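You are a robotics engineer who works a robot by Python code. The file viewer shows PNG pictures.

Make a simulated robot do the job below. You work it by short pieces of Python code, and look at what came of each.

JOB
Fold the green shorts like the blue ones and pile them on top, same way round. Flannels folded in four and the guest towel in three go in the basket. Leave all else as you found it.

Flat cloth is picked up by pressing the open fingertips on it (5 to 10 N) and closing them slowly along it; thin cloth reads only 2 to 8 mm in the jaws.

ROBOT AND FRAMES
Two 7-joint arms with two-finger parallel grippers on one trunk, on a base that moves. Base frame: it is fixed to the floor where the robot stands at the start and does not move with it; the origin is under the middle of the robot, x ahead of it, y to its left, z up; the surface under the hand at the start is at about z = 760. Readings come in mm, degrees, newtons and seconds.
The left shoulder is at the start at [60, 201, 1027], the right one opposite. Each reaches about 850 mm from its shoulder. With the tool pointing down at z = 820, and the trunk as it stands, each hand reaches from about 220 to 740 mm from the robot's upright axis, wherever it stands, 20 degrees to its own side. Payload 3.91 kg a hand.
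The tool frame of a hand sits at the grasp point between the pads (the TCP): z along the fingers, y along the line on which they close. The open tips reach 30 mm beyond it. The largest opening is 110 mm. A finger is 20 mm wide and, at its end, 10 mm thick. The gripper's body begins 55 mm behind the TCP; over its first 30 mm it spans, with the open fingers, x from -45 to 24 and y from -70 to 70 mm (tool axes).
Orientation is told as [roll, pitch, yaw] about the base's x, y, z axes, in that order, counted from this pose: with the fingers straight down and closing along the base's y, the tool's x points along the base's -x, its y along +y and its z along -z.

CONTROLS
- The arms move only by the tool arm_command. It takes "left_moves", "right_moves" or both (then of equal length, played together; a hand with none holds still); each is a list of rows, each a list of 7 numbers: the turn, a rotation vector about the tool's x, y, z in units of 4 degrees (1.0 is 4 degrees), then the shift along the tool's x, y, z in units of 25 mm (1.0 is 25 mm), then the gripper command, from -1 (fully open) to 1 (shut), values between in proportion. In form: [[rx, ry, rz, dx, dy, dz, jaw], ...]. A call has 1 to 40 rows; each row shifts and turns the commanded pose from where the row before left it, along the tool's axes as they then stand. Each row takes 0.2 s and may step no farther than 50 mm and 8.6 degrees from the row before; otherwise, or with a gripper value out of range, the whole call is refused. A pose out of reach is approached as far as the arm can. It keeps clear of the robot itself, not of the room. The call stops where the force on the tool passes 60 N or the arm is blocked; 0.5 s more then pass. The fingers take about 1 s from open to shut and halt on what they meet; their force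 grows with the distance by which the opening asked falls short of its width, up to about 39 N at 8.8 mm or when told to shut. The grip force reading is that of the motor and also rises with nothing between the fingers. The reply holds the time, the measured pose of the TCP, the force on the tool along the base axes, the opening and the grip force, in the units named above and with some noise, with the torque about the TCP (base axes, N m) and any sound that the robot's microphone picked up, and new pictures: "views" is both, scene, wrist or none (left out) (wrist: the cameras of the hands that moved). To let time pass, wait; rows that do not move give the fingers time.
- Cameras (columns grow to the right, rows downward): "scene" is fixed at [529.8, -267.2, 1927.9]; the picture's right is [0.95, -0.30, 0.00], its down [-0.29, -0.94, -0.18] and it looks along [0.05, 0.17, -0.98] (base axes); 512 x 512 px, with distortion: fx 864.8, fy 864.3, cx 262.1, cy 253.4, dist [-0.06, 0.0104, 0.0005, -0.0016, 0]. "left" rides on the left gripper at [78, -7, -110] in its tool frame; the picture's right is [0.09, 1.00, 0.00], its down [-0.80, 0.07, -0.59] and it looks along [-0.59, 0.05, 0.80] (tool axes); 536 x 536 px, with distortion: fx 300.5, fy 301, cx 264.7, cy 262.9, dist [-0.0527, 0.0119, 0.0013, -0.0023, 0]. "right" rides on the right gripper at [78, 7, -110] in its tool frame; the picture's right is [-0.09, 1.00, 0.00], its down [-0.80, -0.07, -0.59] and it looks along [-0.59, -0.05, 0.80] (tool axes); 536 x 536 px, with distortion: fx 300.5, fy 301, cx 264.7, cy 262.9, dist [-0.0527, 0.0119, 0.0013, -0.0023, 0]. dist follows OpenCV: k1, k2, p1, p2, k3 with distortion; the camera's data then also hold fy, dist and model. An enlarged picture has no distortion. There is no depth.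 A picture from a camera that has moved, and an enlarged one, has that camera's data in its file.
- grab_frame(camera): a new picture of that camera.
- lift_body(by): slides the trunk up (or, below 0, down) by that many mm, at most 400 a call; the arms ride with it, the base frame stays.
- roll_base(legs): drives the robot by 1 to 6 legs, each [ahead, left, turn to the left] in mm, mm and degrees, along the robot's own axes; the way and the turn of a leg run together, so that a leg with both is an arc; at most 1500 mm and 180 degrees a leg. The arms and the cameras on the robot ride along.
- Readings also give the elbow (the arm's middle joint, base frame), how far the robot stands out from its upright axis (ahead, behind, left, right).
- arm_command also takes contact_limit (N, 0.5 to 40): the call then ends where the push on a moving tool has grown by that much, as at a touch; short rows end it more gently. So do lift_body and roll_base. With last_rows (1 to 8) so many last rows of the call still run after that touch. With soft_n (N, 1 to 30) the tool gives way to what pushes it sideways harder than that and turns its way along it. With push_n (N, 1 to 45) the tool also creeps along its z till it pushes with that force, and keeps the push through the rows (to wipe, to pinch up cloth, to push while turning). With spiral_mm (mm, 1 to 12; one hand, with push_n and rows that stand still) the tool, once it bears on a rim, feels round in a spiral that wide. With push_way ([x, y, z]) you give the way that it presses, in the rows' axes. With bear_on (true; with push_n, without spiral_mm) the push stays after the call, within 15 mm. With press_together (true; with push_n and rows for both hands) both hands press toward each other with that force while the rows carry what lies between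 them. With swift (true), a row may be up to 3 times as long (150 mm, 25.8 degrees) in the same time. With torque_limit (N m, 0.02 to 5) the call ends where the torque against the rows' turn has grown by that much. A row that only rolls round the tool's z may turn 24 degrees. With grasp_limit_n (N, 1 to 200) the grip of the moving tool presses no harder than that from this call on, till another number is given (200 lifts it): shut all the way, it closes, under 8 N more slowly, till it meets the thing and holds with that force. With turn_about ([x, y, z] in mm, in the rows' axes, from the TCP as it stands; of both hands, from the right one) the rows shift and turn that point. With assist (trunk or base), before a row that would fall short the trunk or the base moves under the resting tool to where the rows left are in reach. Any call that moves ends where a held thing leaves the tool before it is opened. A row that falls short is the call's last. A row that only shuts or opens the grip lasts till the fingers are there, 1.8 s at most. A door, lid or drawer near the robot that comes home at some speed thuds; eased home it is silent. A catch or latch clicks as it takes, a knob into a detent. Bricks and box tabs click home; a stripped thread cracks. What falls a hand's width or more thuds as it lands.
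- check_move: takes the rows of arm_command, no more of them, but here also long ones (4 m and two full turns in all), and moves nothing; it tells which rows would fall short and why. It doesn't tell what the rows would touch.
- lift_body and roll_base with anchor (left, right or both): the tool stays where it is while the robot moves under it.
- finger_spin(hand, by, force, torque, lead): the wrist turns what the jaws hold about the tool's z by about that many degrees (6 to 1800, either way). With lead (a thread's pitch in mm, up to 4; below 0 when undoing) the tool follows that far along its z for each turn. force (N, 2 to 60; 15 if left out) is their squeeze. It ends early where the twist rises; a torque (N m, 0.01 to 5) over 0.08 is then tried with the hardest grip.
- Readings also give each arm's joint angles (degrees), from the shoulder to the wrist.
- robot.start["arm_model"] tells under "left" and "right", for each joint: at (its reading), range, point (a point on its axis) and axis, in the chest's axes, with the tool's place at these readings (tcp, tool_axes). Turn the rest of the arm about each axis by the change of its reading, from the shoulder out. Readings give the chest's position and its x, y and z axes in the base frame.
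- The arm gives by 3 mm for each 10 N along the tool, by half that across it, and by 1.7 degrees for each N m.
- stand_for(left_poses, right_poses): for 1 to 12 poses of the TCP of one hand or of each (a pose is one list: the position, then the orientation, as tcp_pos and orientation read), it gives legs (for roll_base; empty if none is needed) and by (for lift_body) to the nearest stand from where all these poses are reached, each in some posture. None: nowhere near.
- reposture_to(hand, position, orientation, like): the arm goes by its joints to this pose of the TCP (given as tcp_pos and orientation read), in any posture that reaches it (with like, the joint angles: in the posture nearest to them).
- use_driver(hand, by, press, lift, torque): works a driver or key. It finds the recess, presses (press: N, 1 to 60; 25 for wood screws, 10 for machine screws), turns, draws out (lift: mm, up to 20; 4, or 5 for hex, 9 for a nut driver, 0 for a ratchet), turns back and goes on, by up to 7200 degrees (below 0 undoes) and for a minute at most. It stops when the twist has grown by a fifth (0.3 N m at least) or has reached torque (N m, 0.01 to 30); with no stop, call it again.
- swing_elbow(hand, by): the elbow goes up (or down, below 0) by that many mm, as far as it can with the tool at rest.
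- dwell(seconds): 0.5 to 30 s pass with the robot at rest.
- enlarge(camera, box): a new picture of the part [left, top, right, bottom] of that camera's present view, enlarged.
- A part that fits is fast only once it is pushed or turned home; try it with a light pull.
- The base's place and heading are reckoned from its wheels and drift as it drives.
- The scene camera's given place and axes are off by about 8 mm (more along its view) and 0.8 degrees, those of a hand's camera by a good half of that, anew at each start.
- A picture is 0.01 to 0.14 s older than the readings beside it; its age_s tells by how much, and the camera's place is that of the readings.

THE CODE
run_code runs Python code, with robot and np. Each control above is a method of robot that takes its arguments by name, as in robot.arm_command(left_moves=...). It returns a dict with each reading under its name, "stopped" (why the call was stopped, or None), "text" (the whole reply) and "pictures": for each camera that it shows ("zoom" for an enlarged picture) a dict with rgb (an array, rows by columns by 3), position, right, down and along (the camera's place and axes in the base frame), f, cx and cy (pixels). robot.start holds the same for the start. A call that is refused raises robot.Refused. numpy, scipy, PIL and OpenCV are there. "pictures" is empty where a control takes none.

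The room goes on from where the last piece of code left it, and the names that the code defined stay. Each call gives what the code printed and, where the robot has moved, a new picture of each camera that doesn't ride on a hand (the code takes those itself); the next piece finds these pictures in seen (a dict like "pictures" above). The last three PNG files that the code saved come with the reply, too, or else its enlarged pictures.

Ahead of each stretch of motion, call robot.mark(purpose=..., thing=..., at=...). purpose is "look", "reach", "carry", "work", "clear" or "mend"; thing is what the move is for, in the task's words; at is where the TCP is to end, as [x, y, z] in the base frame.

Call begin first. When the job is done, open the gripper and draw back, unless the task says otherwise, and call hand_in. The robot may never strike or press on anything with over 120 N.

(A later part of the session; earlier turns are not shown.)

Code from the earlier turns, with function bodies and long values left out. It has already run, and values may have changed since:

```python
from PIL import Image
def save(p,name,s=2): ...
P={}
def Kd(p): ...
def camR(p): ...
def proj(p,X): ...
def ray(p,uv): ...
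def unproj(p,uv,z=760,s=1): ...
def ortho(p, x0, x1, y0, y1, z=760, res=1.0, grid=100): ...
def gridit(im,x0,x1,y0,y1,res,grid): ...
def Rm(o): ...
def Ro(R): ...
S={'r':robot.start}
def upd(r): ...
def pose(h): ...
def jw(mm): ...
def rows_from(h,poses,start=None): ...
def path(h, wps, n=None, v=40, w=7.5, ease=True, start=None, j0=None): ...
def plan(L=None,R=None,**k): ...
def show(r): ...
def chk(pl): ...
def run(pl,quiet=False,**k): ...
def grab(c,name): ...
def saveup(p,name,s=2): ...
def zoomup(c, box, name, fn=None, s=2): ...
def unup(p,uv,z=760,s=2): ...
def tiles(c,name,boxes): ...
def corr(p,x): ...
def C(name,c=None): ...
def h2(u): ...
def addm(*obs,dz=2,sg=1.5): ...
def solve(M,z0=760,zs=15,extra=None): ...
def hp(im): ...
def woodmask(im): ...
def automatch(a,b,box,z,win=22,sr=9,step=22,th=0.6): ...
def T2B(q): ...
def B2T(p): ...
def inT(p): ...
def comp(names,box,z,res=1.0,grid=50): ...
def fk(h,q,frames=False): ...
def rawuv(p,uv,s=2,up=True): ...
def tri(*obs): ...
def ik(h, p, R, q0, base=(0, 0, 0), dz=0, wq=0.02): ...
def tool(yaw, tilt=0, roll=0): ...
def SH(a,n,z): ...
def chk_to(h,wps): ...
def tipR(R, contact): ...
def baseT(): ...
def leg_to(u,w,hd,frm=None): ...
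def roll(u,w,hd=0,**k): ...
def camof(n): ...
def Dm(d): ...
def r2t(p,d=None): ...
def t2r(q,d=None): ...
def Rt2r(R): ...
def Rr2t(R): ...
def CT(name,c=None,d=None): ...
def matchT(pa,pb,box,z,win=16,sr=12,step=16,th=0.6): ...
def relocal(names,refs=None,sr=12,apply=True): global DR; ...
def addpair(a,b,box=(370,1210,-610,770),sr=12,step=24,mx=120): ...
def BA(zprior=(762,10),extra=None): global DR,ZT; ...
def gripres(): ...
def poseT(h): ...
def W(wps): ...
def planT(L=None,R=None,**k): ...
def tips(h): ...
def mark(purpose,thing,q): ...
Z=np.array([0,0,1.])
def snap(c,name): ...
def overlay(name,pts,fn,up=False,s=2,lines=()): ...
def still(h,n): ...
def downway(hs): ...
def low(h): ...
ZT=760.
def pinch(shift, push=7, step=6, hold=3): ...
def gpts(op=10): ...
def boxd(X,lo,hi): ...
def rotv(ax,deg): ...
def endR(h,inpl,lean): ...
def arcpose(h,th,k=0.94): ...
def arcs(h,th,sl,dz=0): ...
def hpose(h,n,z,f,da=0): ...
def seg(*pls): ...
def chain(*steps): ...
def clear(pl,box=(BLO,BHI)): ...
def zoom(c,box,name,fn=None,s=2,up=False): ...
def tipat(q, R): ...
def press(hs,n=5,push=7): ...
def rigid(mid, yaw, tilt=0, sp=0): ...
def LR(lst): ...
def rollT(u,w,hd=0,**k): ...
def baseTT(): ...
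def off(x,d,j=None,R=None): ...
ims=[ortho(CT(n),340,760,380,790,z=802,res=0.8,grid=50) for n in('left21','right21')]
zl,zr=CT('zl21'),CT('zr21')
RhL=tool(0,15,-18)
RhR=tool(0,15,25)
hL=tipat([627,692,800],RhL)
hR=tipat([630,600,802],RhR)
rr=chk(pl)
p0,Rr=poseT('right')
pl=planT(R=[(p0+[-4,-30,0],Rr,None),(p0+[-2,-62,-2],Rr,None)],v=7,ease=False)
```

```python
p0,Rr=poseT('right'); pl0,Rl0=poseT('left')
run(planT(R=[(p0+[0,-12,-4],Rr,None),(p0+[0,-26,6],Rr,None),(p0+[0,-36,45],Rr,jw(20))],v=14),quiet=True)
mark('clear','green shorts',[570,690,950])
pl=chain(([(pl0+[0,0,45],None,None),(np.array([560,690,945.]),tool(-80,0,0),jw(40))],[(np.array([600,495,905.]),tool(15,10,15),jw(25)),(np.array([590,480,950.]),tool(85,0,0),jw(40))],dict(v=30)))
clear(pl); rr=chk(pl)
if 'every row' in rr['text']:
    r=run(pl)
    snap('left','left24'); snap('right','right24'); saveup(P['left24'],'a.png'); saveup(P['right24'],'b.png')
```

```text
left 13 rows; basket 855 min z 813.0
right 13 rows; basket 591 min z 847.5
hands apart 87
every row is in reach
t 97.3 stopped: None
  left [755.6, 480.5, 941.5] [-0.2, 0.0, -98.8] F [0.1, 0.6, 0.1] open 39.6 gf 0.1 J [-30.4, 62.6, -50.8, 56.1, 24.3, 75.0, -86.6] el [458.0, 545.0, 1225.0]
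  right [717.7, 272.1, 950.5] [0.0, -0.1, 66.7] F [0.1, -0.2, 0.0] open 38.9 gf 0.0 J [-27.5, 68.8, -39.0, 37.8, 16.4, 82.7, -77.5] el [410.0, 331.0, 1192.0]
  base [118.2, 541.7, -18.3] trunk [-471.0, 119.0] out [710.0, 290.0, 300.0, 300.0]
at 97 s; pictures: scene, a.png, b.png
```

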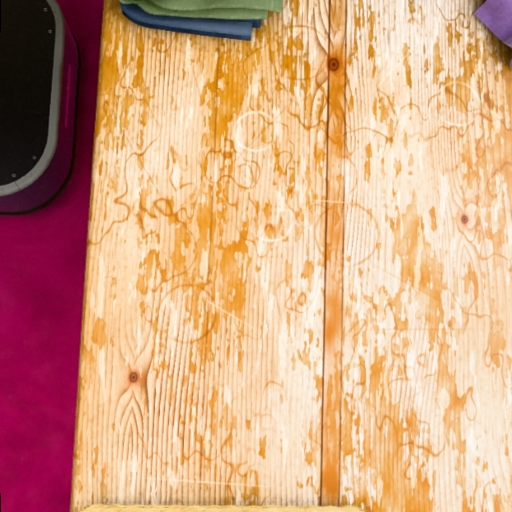

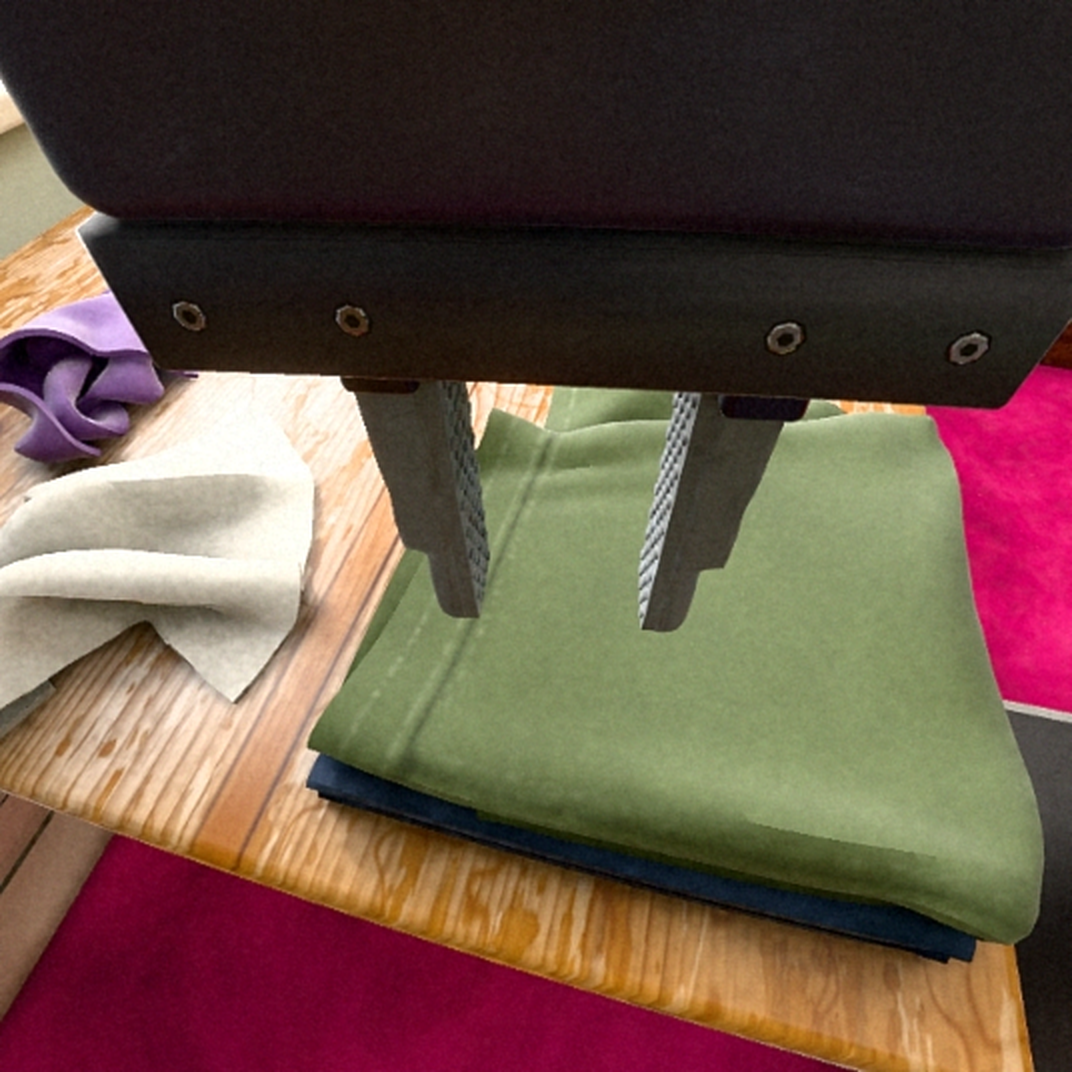

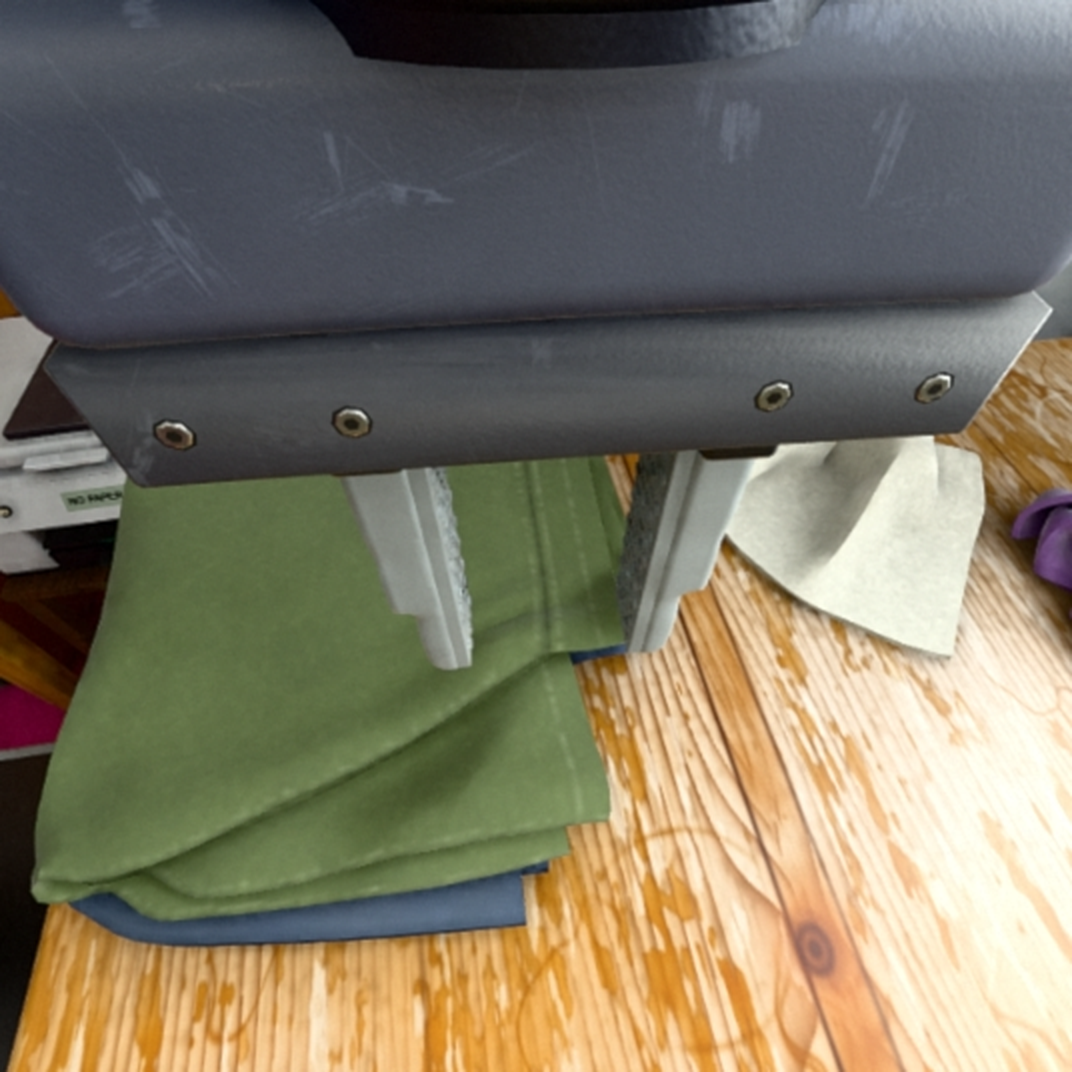

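```python
mark('reach','cream flannel',[755,678,795])
r=rollT(132,570,0)
snap('left','left25'); snap('right','right25'); saveup(P['left25'],'a.png'); saveup(P['right25'],'b.png')
relocal(['left25','right25'],refs=['sc18','left2','left18','right18','left24','right24'],sr=14)
print(baseTT())
ims=[ortho(CT(n),690,1000,460,790,z=763,res=0.6,grid=50) for n in('left25','right25')]
Image.fromarray(np.hstack(ims)).save('c.png')
```

```text
leg [195.4  23.   -0.1]
t 98.9 stopped: None
  left [942.9, 443.6, 943.7] [0.0, 0.0, -98.8] F [0.1, 0.4, 0.4] open 39.6 gf 0.0 J [-30.7, 62.3, -50.9, 56.6, 24.3, 74.9, -86.7] el [646.0, 507.0, 1227.0]
  right [905.4, 236.1, 952.8] [-0.2, -0.1, 66.8] F [0.2, -0.1, 0.4] open 38.9 gf 0.1 J [-27.8, 68.4, -39.0, 38.5, 16.3, 82.5, -77.4] el [598.0, 294.0, 1194.0]
  base [308.2, 501.3, -17.9] trunk [-471.0, 119.0] out [710.0, 290.0, 300.0, 300.0]
baseT [128.2 574.3   1.1]
left25 sc18 3 [ 5.1 -2. ] [0.1 0.4]
left25 left2 124 [4.2 0.1] [0.4 0.8]
left25 left18 111 [ 4.5 -1.2] [1.  0.8]
left25 right18 23 [5.8 0.6] [1.2 0.9]
left25 left24 16 [-2.4  1.2] [2.2 2.2]
left25 right24 8 [ 0.6 -0.7] [0.3 0.4]
right25 sc18 59 [ 2.3 -0.1] [0.1 0.4]
right25 left2 98 [1.9 1. ] [0.3 0.5]
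right25 left18 2 [ 1.6 -0.6] [0. 0.]
right25 right18 89 [1.3 0.7] [0.6 0.5]
right25 right24 49 [-2.1  0.9] [0.1 0.2]
shift at [869.6 551.4] [2.89, 0.16, -0.33] med res 0.6530773135478967 DR [-4.81, 0.72, -0.93]
[132.6 572.9   0.2]
at 99 s; pictures: scene, a.png, b.png, c.png
```

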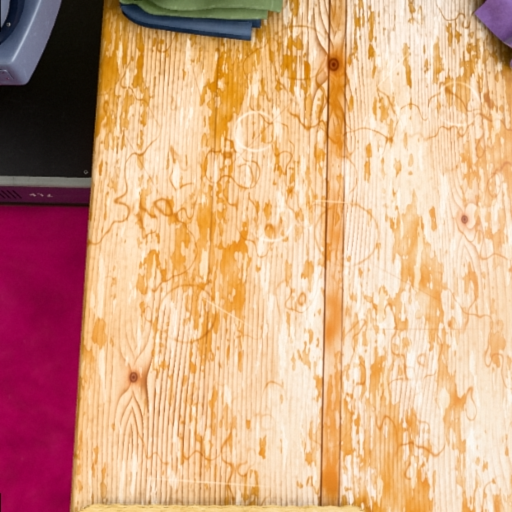

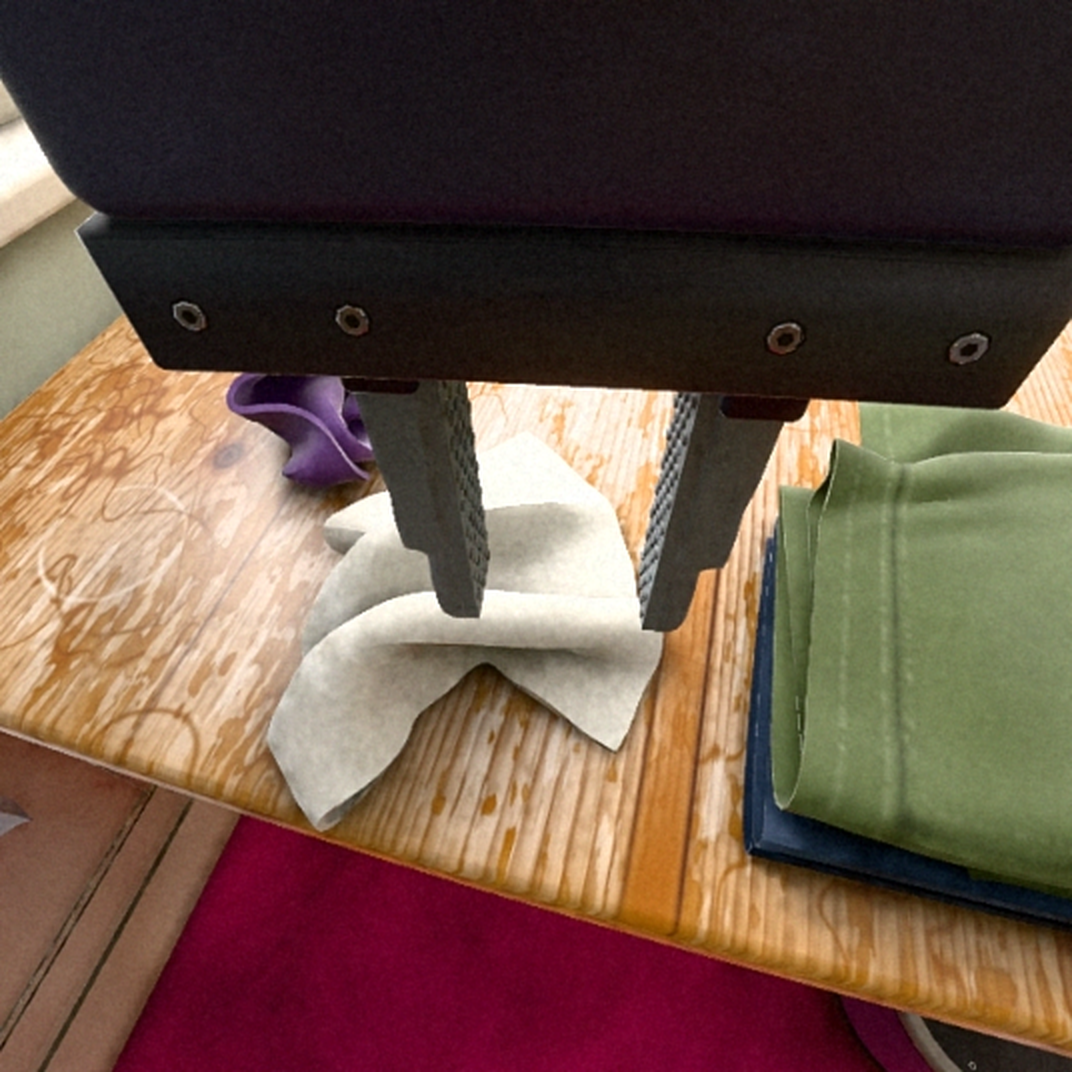

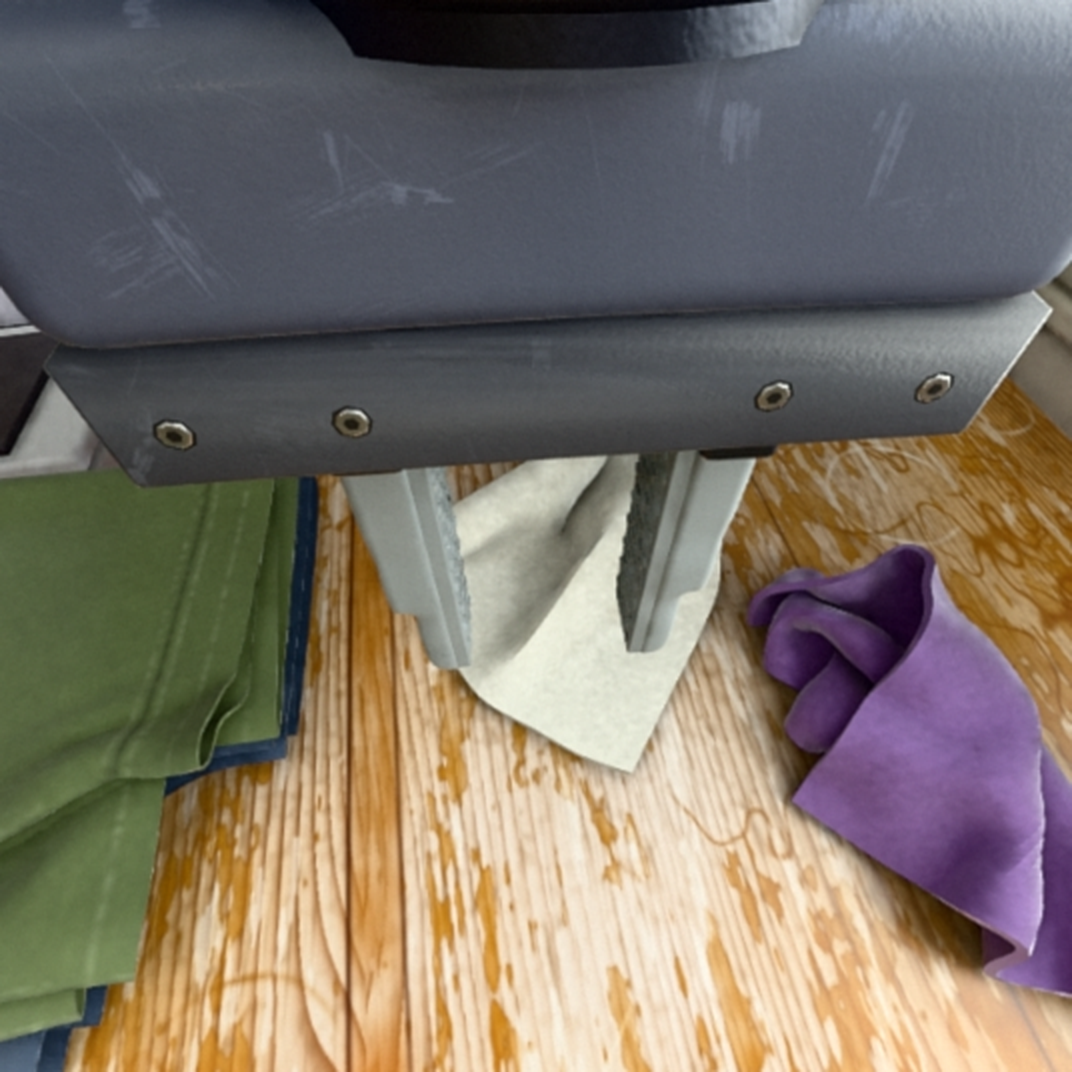

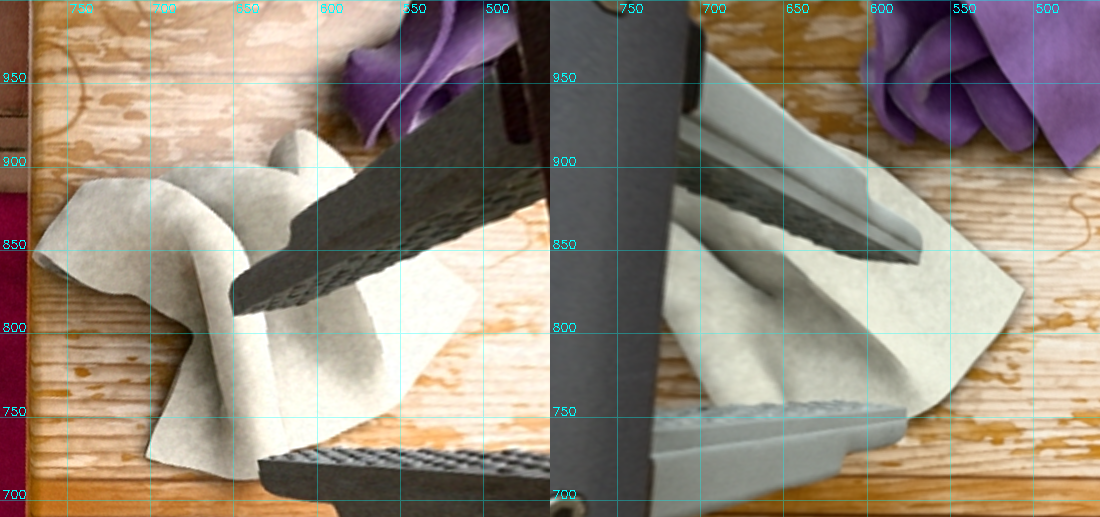

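```python
cA=np.array([0.95,-0.31,0]); cB=np.array([0.64,0.77,0])
gA=np.array([750.5,677,ZT+3]); gB=np.array([831.5,540,ZT+3]); OP=38
RA=tool(-108,26); RB=tool(140,-20)
pA=tipR(RA,gA); pB=tipR(RB,gB)
pl=chain(([(pA+Z*60,RA,jw(OP)),(pA+Z*7,RA,jw(OP))],[(pB+Z*60+[-5,-5,0],RB,jw(OP)),(pB+Z*7,RB,jw(OP))],dict(v=25)))
clear(pl,([380,440,760],[665,735,835])); rr=chk(pl)
```

```text
left 11 rows; basket 43 min z 770.9
right 11 rows; basket 79 min z 771.2
hands apart 21
every row is in reach
at 99 s; pictures: scene
```

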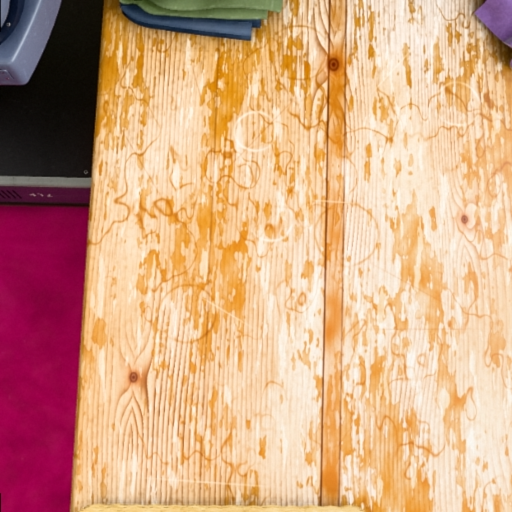

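```python
RA=tool(-108,30); RB=tool(142,-13)
pA=tipR(RA,gA); pB=tipR(RB,gB)
pl=chain(([(pA+Z*60,RA,jw(OP)),(pA+Z*7,RA,jw(OP))],[(pB+Z*60+[-10,-12,0],RB,jw(OP)),(pB+Z*7,RB,jw(OP))],dict(v=25)))
clear(pl,([380,440,760],[665,735,835])); rr=chk(pl)
print(ik('right',pB,RB,np.array(S['r']['right_joint angles']),baseTT())[:2])
if 'every row' in rr['text']:
    mark('reach','cream flannel: two corners',pA); r=run(pl,quiet=True); press(['left','right'])
    snap('left','left26'); snap('right','right26'); saveup(P['left26'],'a.png'); saveup(P['right26'],'b.png')
```

```text
left 11 rows; basket 44 min z 770.7
right 11 rows; basket 89 min z 771.5
hands apart 37
every row is in reach
(array([ -23.8,   88. ,  -35.2,   28.9,    6. ,   64.5, -124.2]), np.float64(0.005939035524188959))
t 103.2 stopped: None
  left [933.4, 414.5, 796.4] [0.6, -30.1, -126.2] F [1.8, 1.1, 6.4] open 37.7 gf 0.1 J [-8.4, 73.5, -28.1, 49.9, 37.2, 72.9, -124.6] el [731.0, 562.0, 1133.0]
  right [966.5, 250.3, 795.0] [0.0, 12.7, 123.8] F [-1.2, 1.3, 6.5] open 37.9 gf 0.0 J [-22.1, 89.1, -31.9, 24.3, 2.6, 67.2, -123.3] el [639.0, 304.0, 1075.0]
  base [308.2, 501.3, -17.9] trunk [-471.0, 119.0] out [760.0, 290.0, 290.0, 290.0]
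{'left': (array([749.5, 670. , 770.4]), np.float64(766.4)), 'right': (array([841.5, 534.5, 765.7]), np.float64(764.0))}
at 103 s; pictures: scene, a.png, b.png
```

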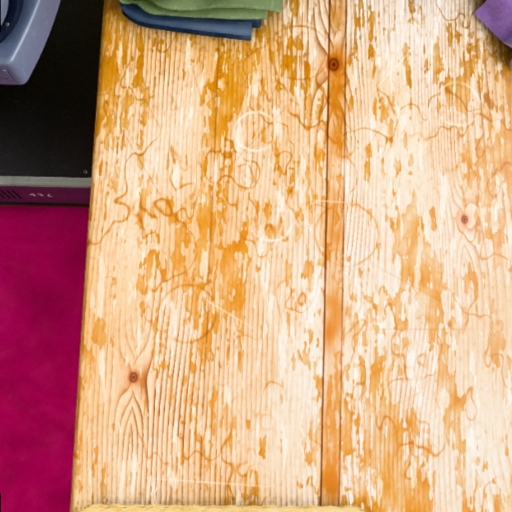

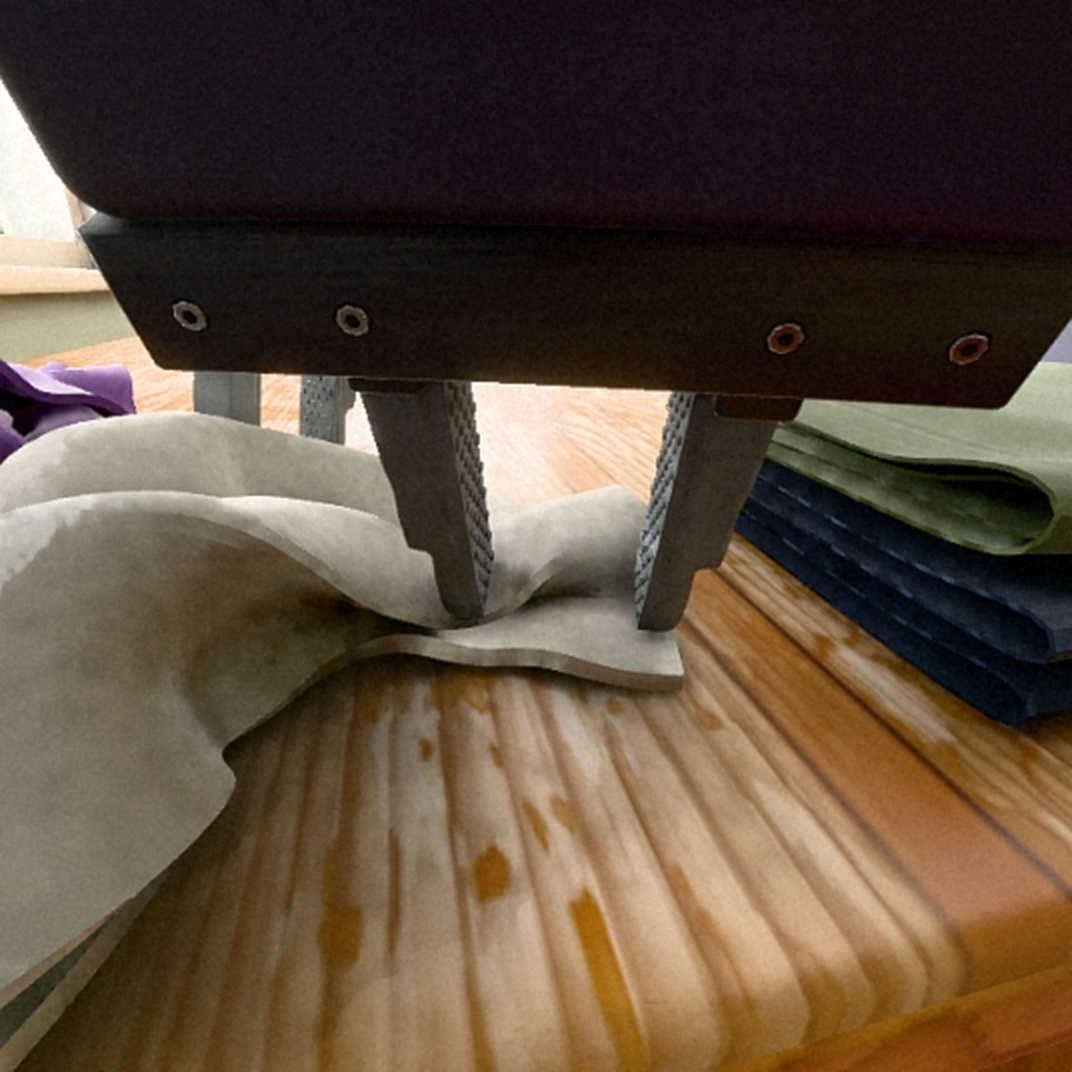

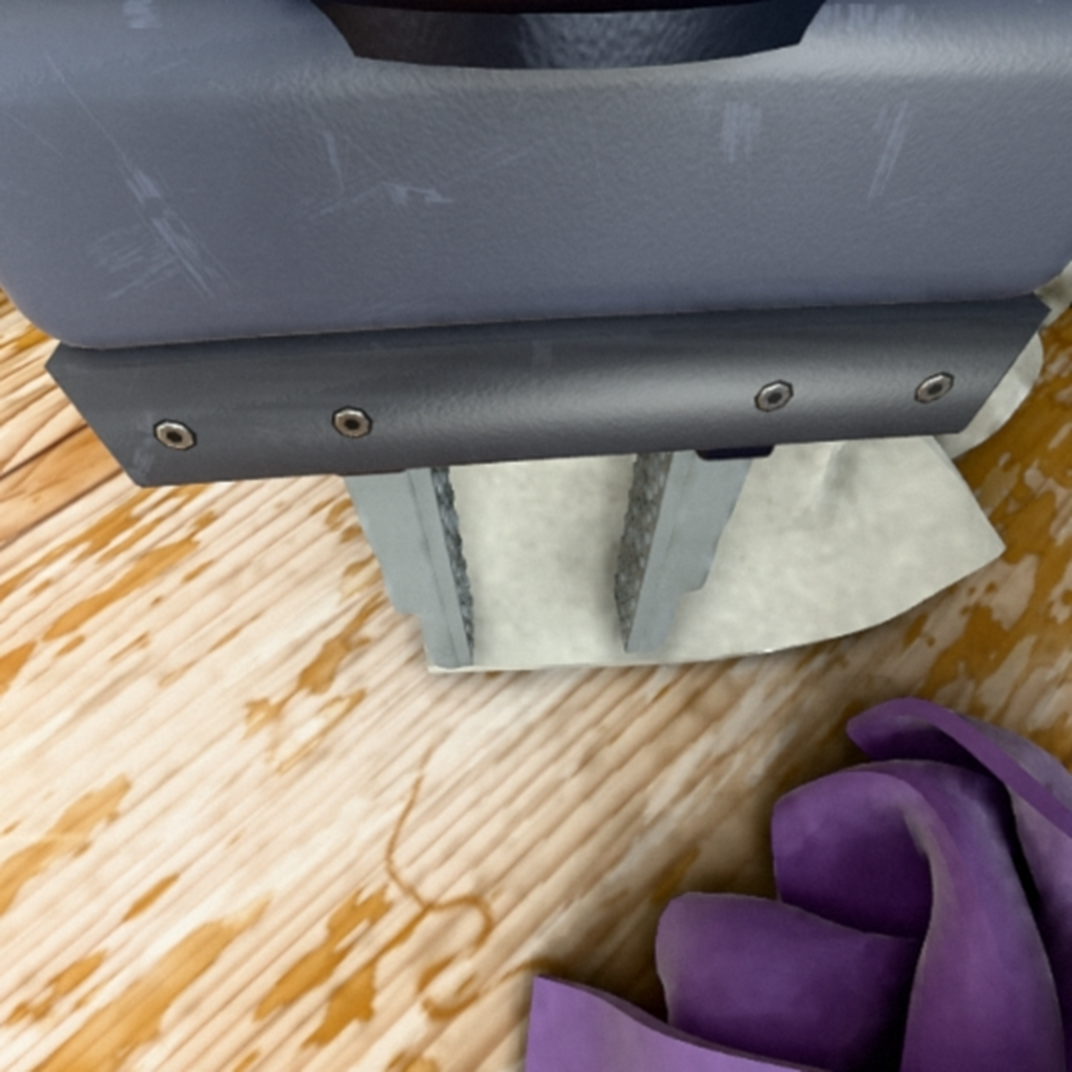

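```python
p0,R_=poseT('left'); out=np.array([0.31,0.95,0])
pl=planT(L=[(p0+Z*7+out*10-cA*2,RA,None),(p0+Z*6+out*26-cA*4,RA,None),(p0+Z*2.5+out*20-cA*4,RA,None),(p0+Z*2.5+out*5-cA*4,RA,None)],v=8,ease=False)
mark('mend','cream flannel: free the corner from the pleat',p0+out*5)
run(pl,quiet=True); press(['left'],n=3)
snap('left','left27'); saveup(P['left27'],'a.png')
```

```text
t 105.9 stopped: None
  left [933.5, 420.4, 796.5] [-0.3, -30.0, -126.2] F [0.4, 1.9, 6.6] open 37.6 gf 0.0 J [-7.7, 73.5, -27.6, 49.3, 35.9, 73.9, -124.4] el [732.0, 566.0, 1132.0]
  right [966.6, 250.1, 795.0] [0.0, 12.7, 123.8] F [-0.6, 0.7, 6.0] open 37.9 gf 0.0 J [-22.1, 89.1, -31.9, 24.3, 2.6, 67.1, -123.3] el [639.0, 304.0, 1075.0]
  base [308.2, 501.3, -17.9] trunk [-471.0, 119.0] out [760.0, 290.0, 290.0, 290.0]
{'left': (array([747.4, 675.8, 770.5]), np.float64(766.5))}
at 106 s; pictures: scene, a.png
```

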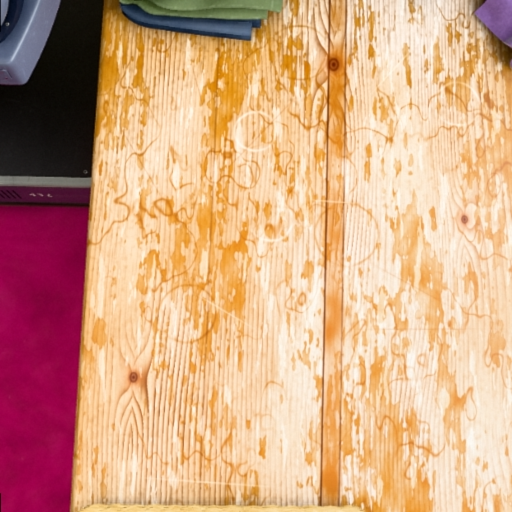

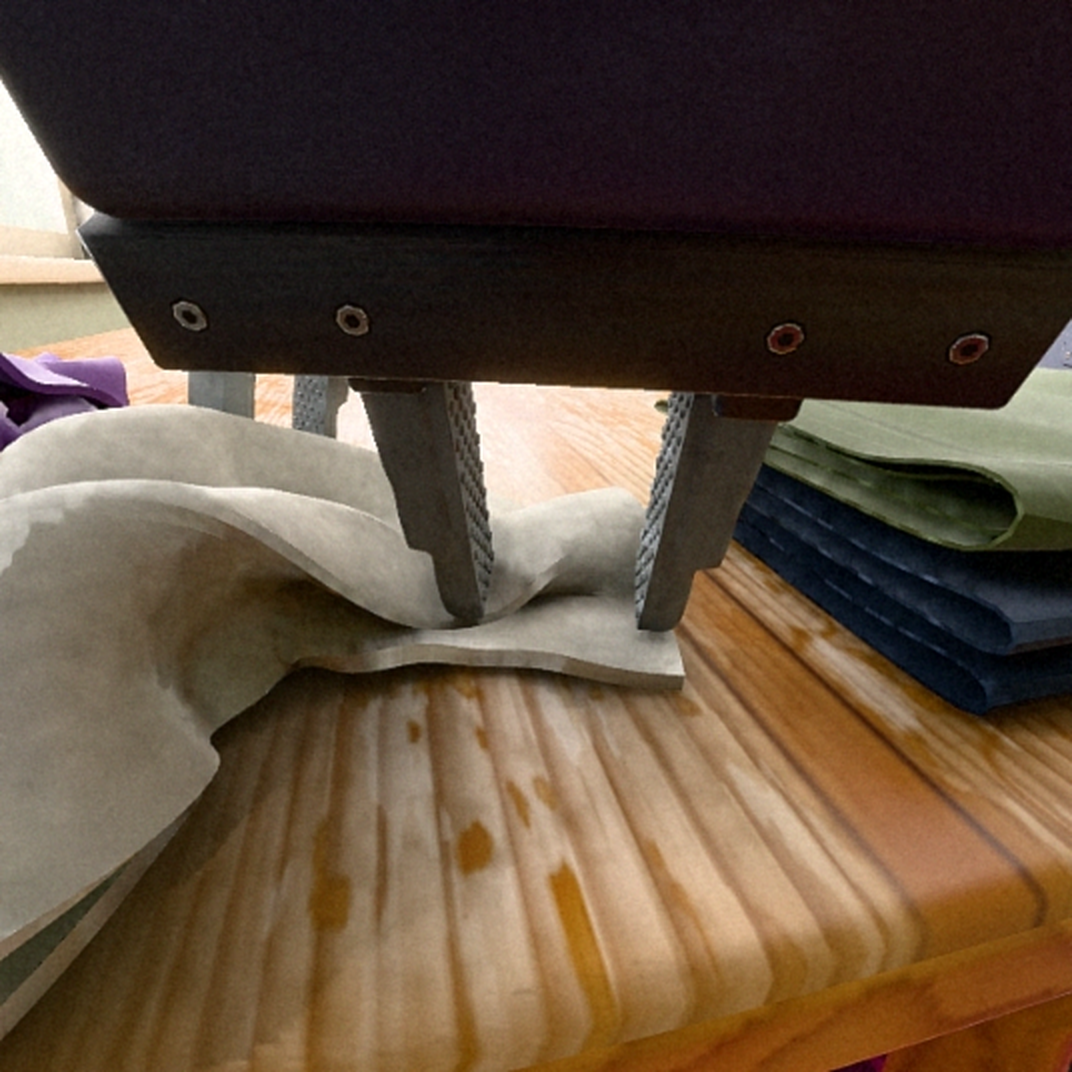

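```python
p0,R_=poseT('left')
pl=planT(L=[(p0+Z*32-cA*6+out*4,RA,jw(29))],v=14)
run(pl,quiet=True)
snap('left','left28'); saveup(P['left28'],'a.png')
Image.fromarray(ortho(CT('left28'),690,830,620,740,z=764,res=0.16,grid=20)).save('b.png'); print(tips('left'))
```

```text
[741.9 680.1 800.2]
at 107 s; pictures: scene, a.png, b.png
```

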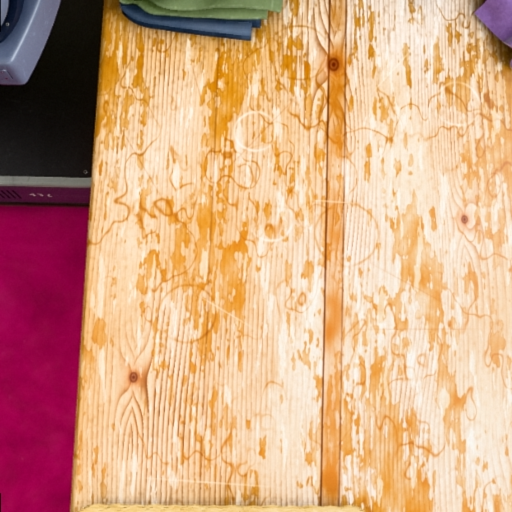

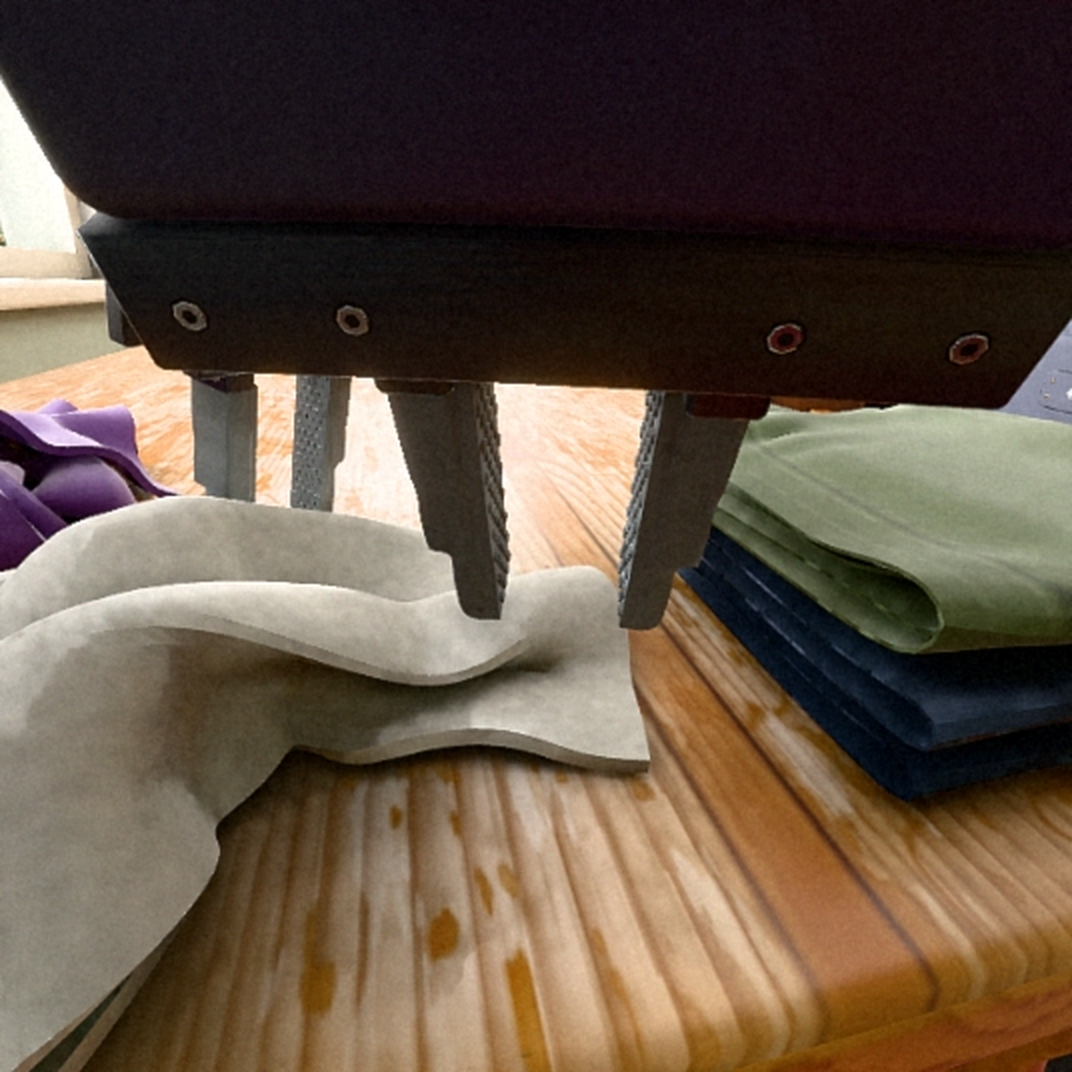

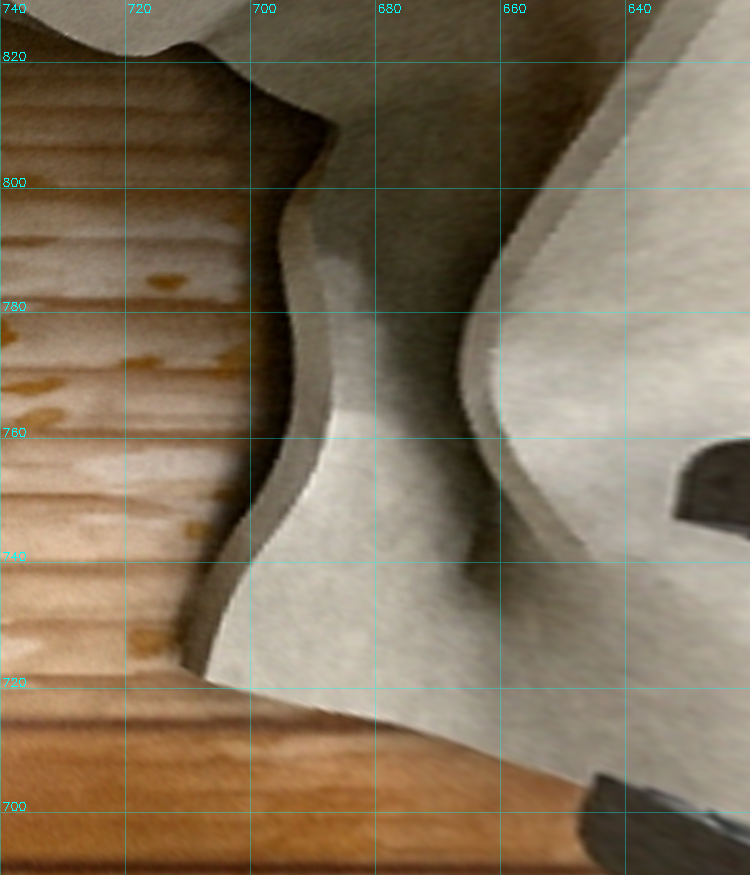

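```python
gA=np.array([721.5,707,ZT+4])+cA*19-out*5.5
pA=tipR(RA,gA)
pl=planT(L=[(pA+Z*14+out*8,RA,None),(pA+Z*3,RA,None)],v=10)
mark('reach','cream flannel: corner',pA)
run(pl,quiet=True); press(['left'],n=3)
snap('left','left29'); saveup(P['left29'],'a.png')
```

```text
t 109.0 stopped: None
  left [927.2, 437.4, 793.6] [0.0, -29.7, -126.0] F [-0.9, 0.3, 6.2] open 28.7 gf 0.0 J [-6.9, 71.0, -26.6, 54.2, 34.7, 71.2, -126.6] el [732.0, 576.0, 1143.0]
  right [966.6, 250.1, 795.1] [0.0, 12.7, 123.8] F [-0.3, 0.8, 5.9] open 37.9 gf 0.0 J [-22.1, 89.1, -31.9, 24.3, 2.6, 67.1, -123.3] el [639.0, 304.0, 1076.0]
  base [308.2, 501.3, -17.9] trunk [-471.0, 119.0] out [760.0, 290.0, 290.0, 290.0]
{'left': (array([736.4, 690.1, 767.5]), np.float64(763.6))}
at 109 s; pictures: scene, a.png
```

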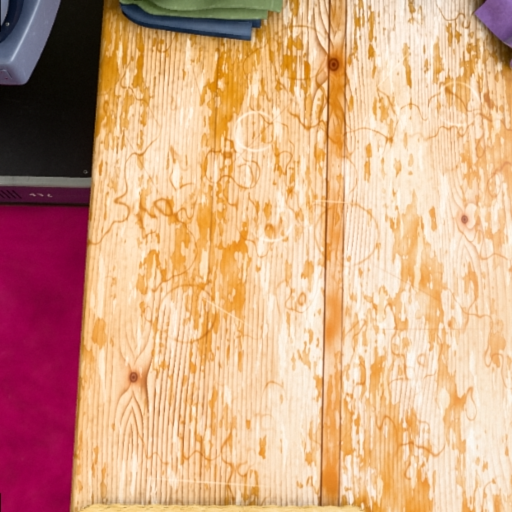

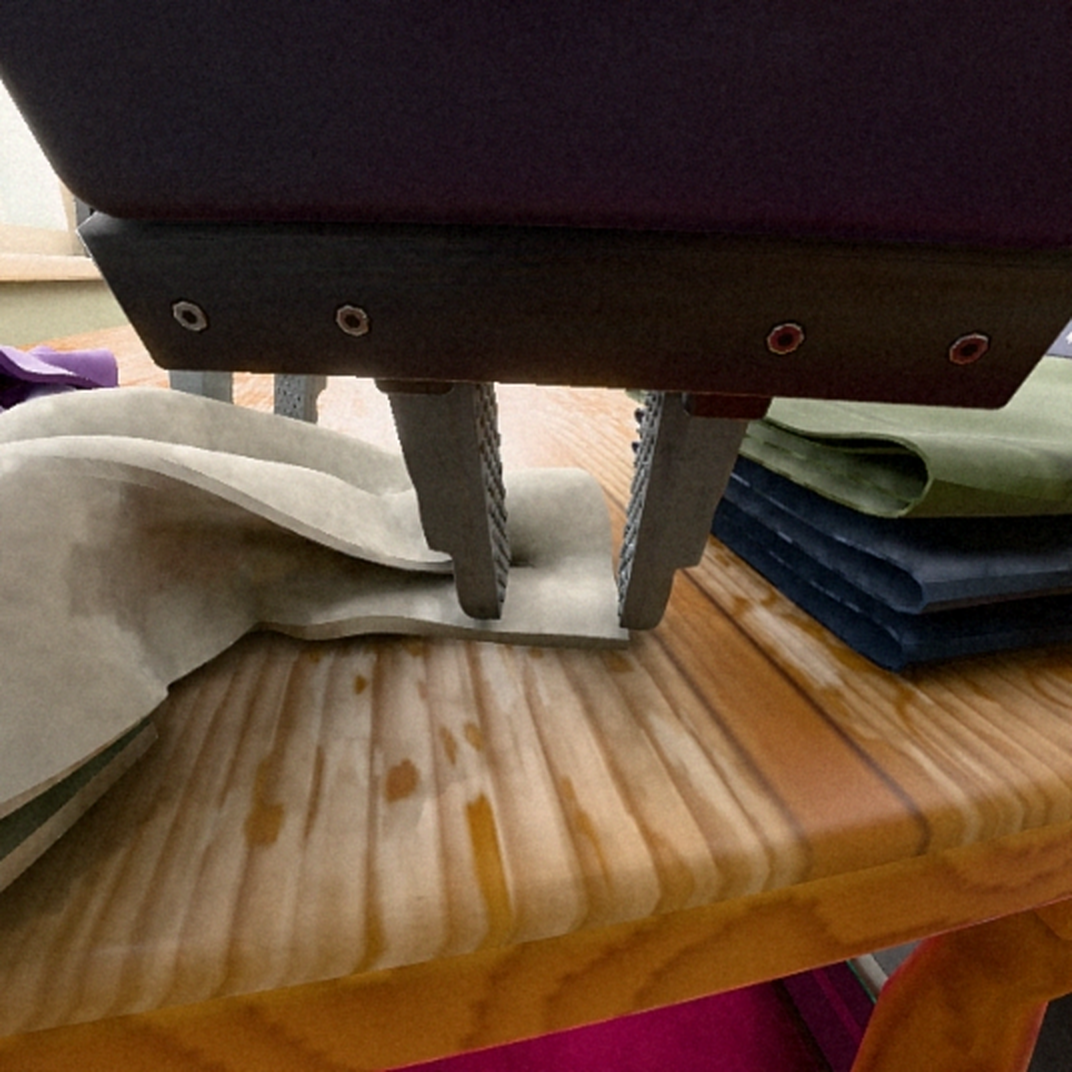

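```python
mark('work','cream flannel: pinch two corners',pA)
pinch({'left':cA*7,'right':cB*8},push=7,step=5,hold=3)
snap('left','left30'); snap('right','right30'); saveup(P['left30'],'a.png'); saveup(P['right30'],'b.png')
```

```text
t 111.5 stopped: None
  left [933.1, 433.6, 793.8] [0.0, -30.0, -125.9] F [-1.6, 2.1, 7.6] open 0.0 gf 2.4 J [-6.3, 72.2, -26.3, 51.4, 34.7, 72.6, -125.6] el [734.0, 576.0, 1136.0]
  right [972.5, 253.5, 795.0] [0.1, 13.1, 123.9] F [-0.5, -1.5, 6.3] open 5.3 gf 9.8 J [-21.1, 91.4, -32.0, 19.0, 2.2, 69.8, -122.8] el [641.0, 303.0, 1061.0]
  base [308.2, 501.3, -17.9] trunk [-471.0, 119.0] out [760.0, 290.0, 290.0, 290.0]
{'left': (array([743.1, 688.1, 767.8]), np.float64(763.8)), 'right': (array([846.4, 539.2, 765.8]), np.float64(764.0))}
at 111 s; pictures: scene, a.png, b.png
```

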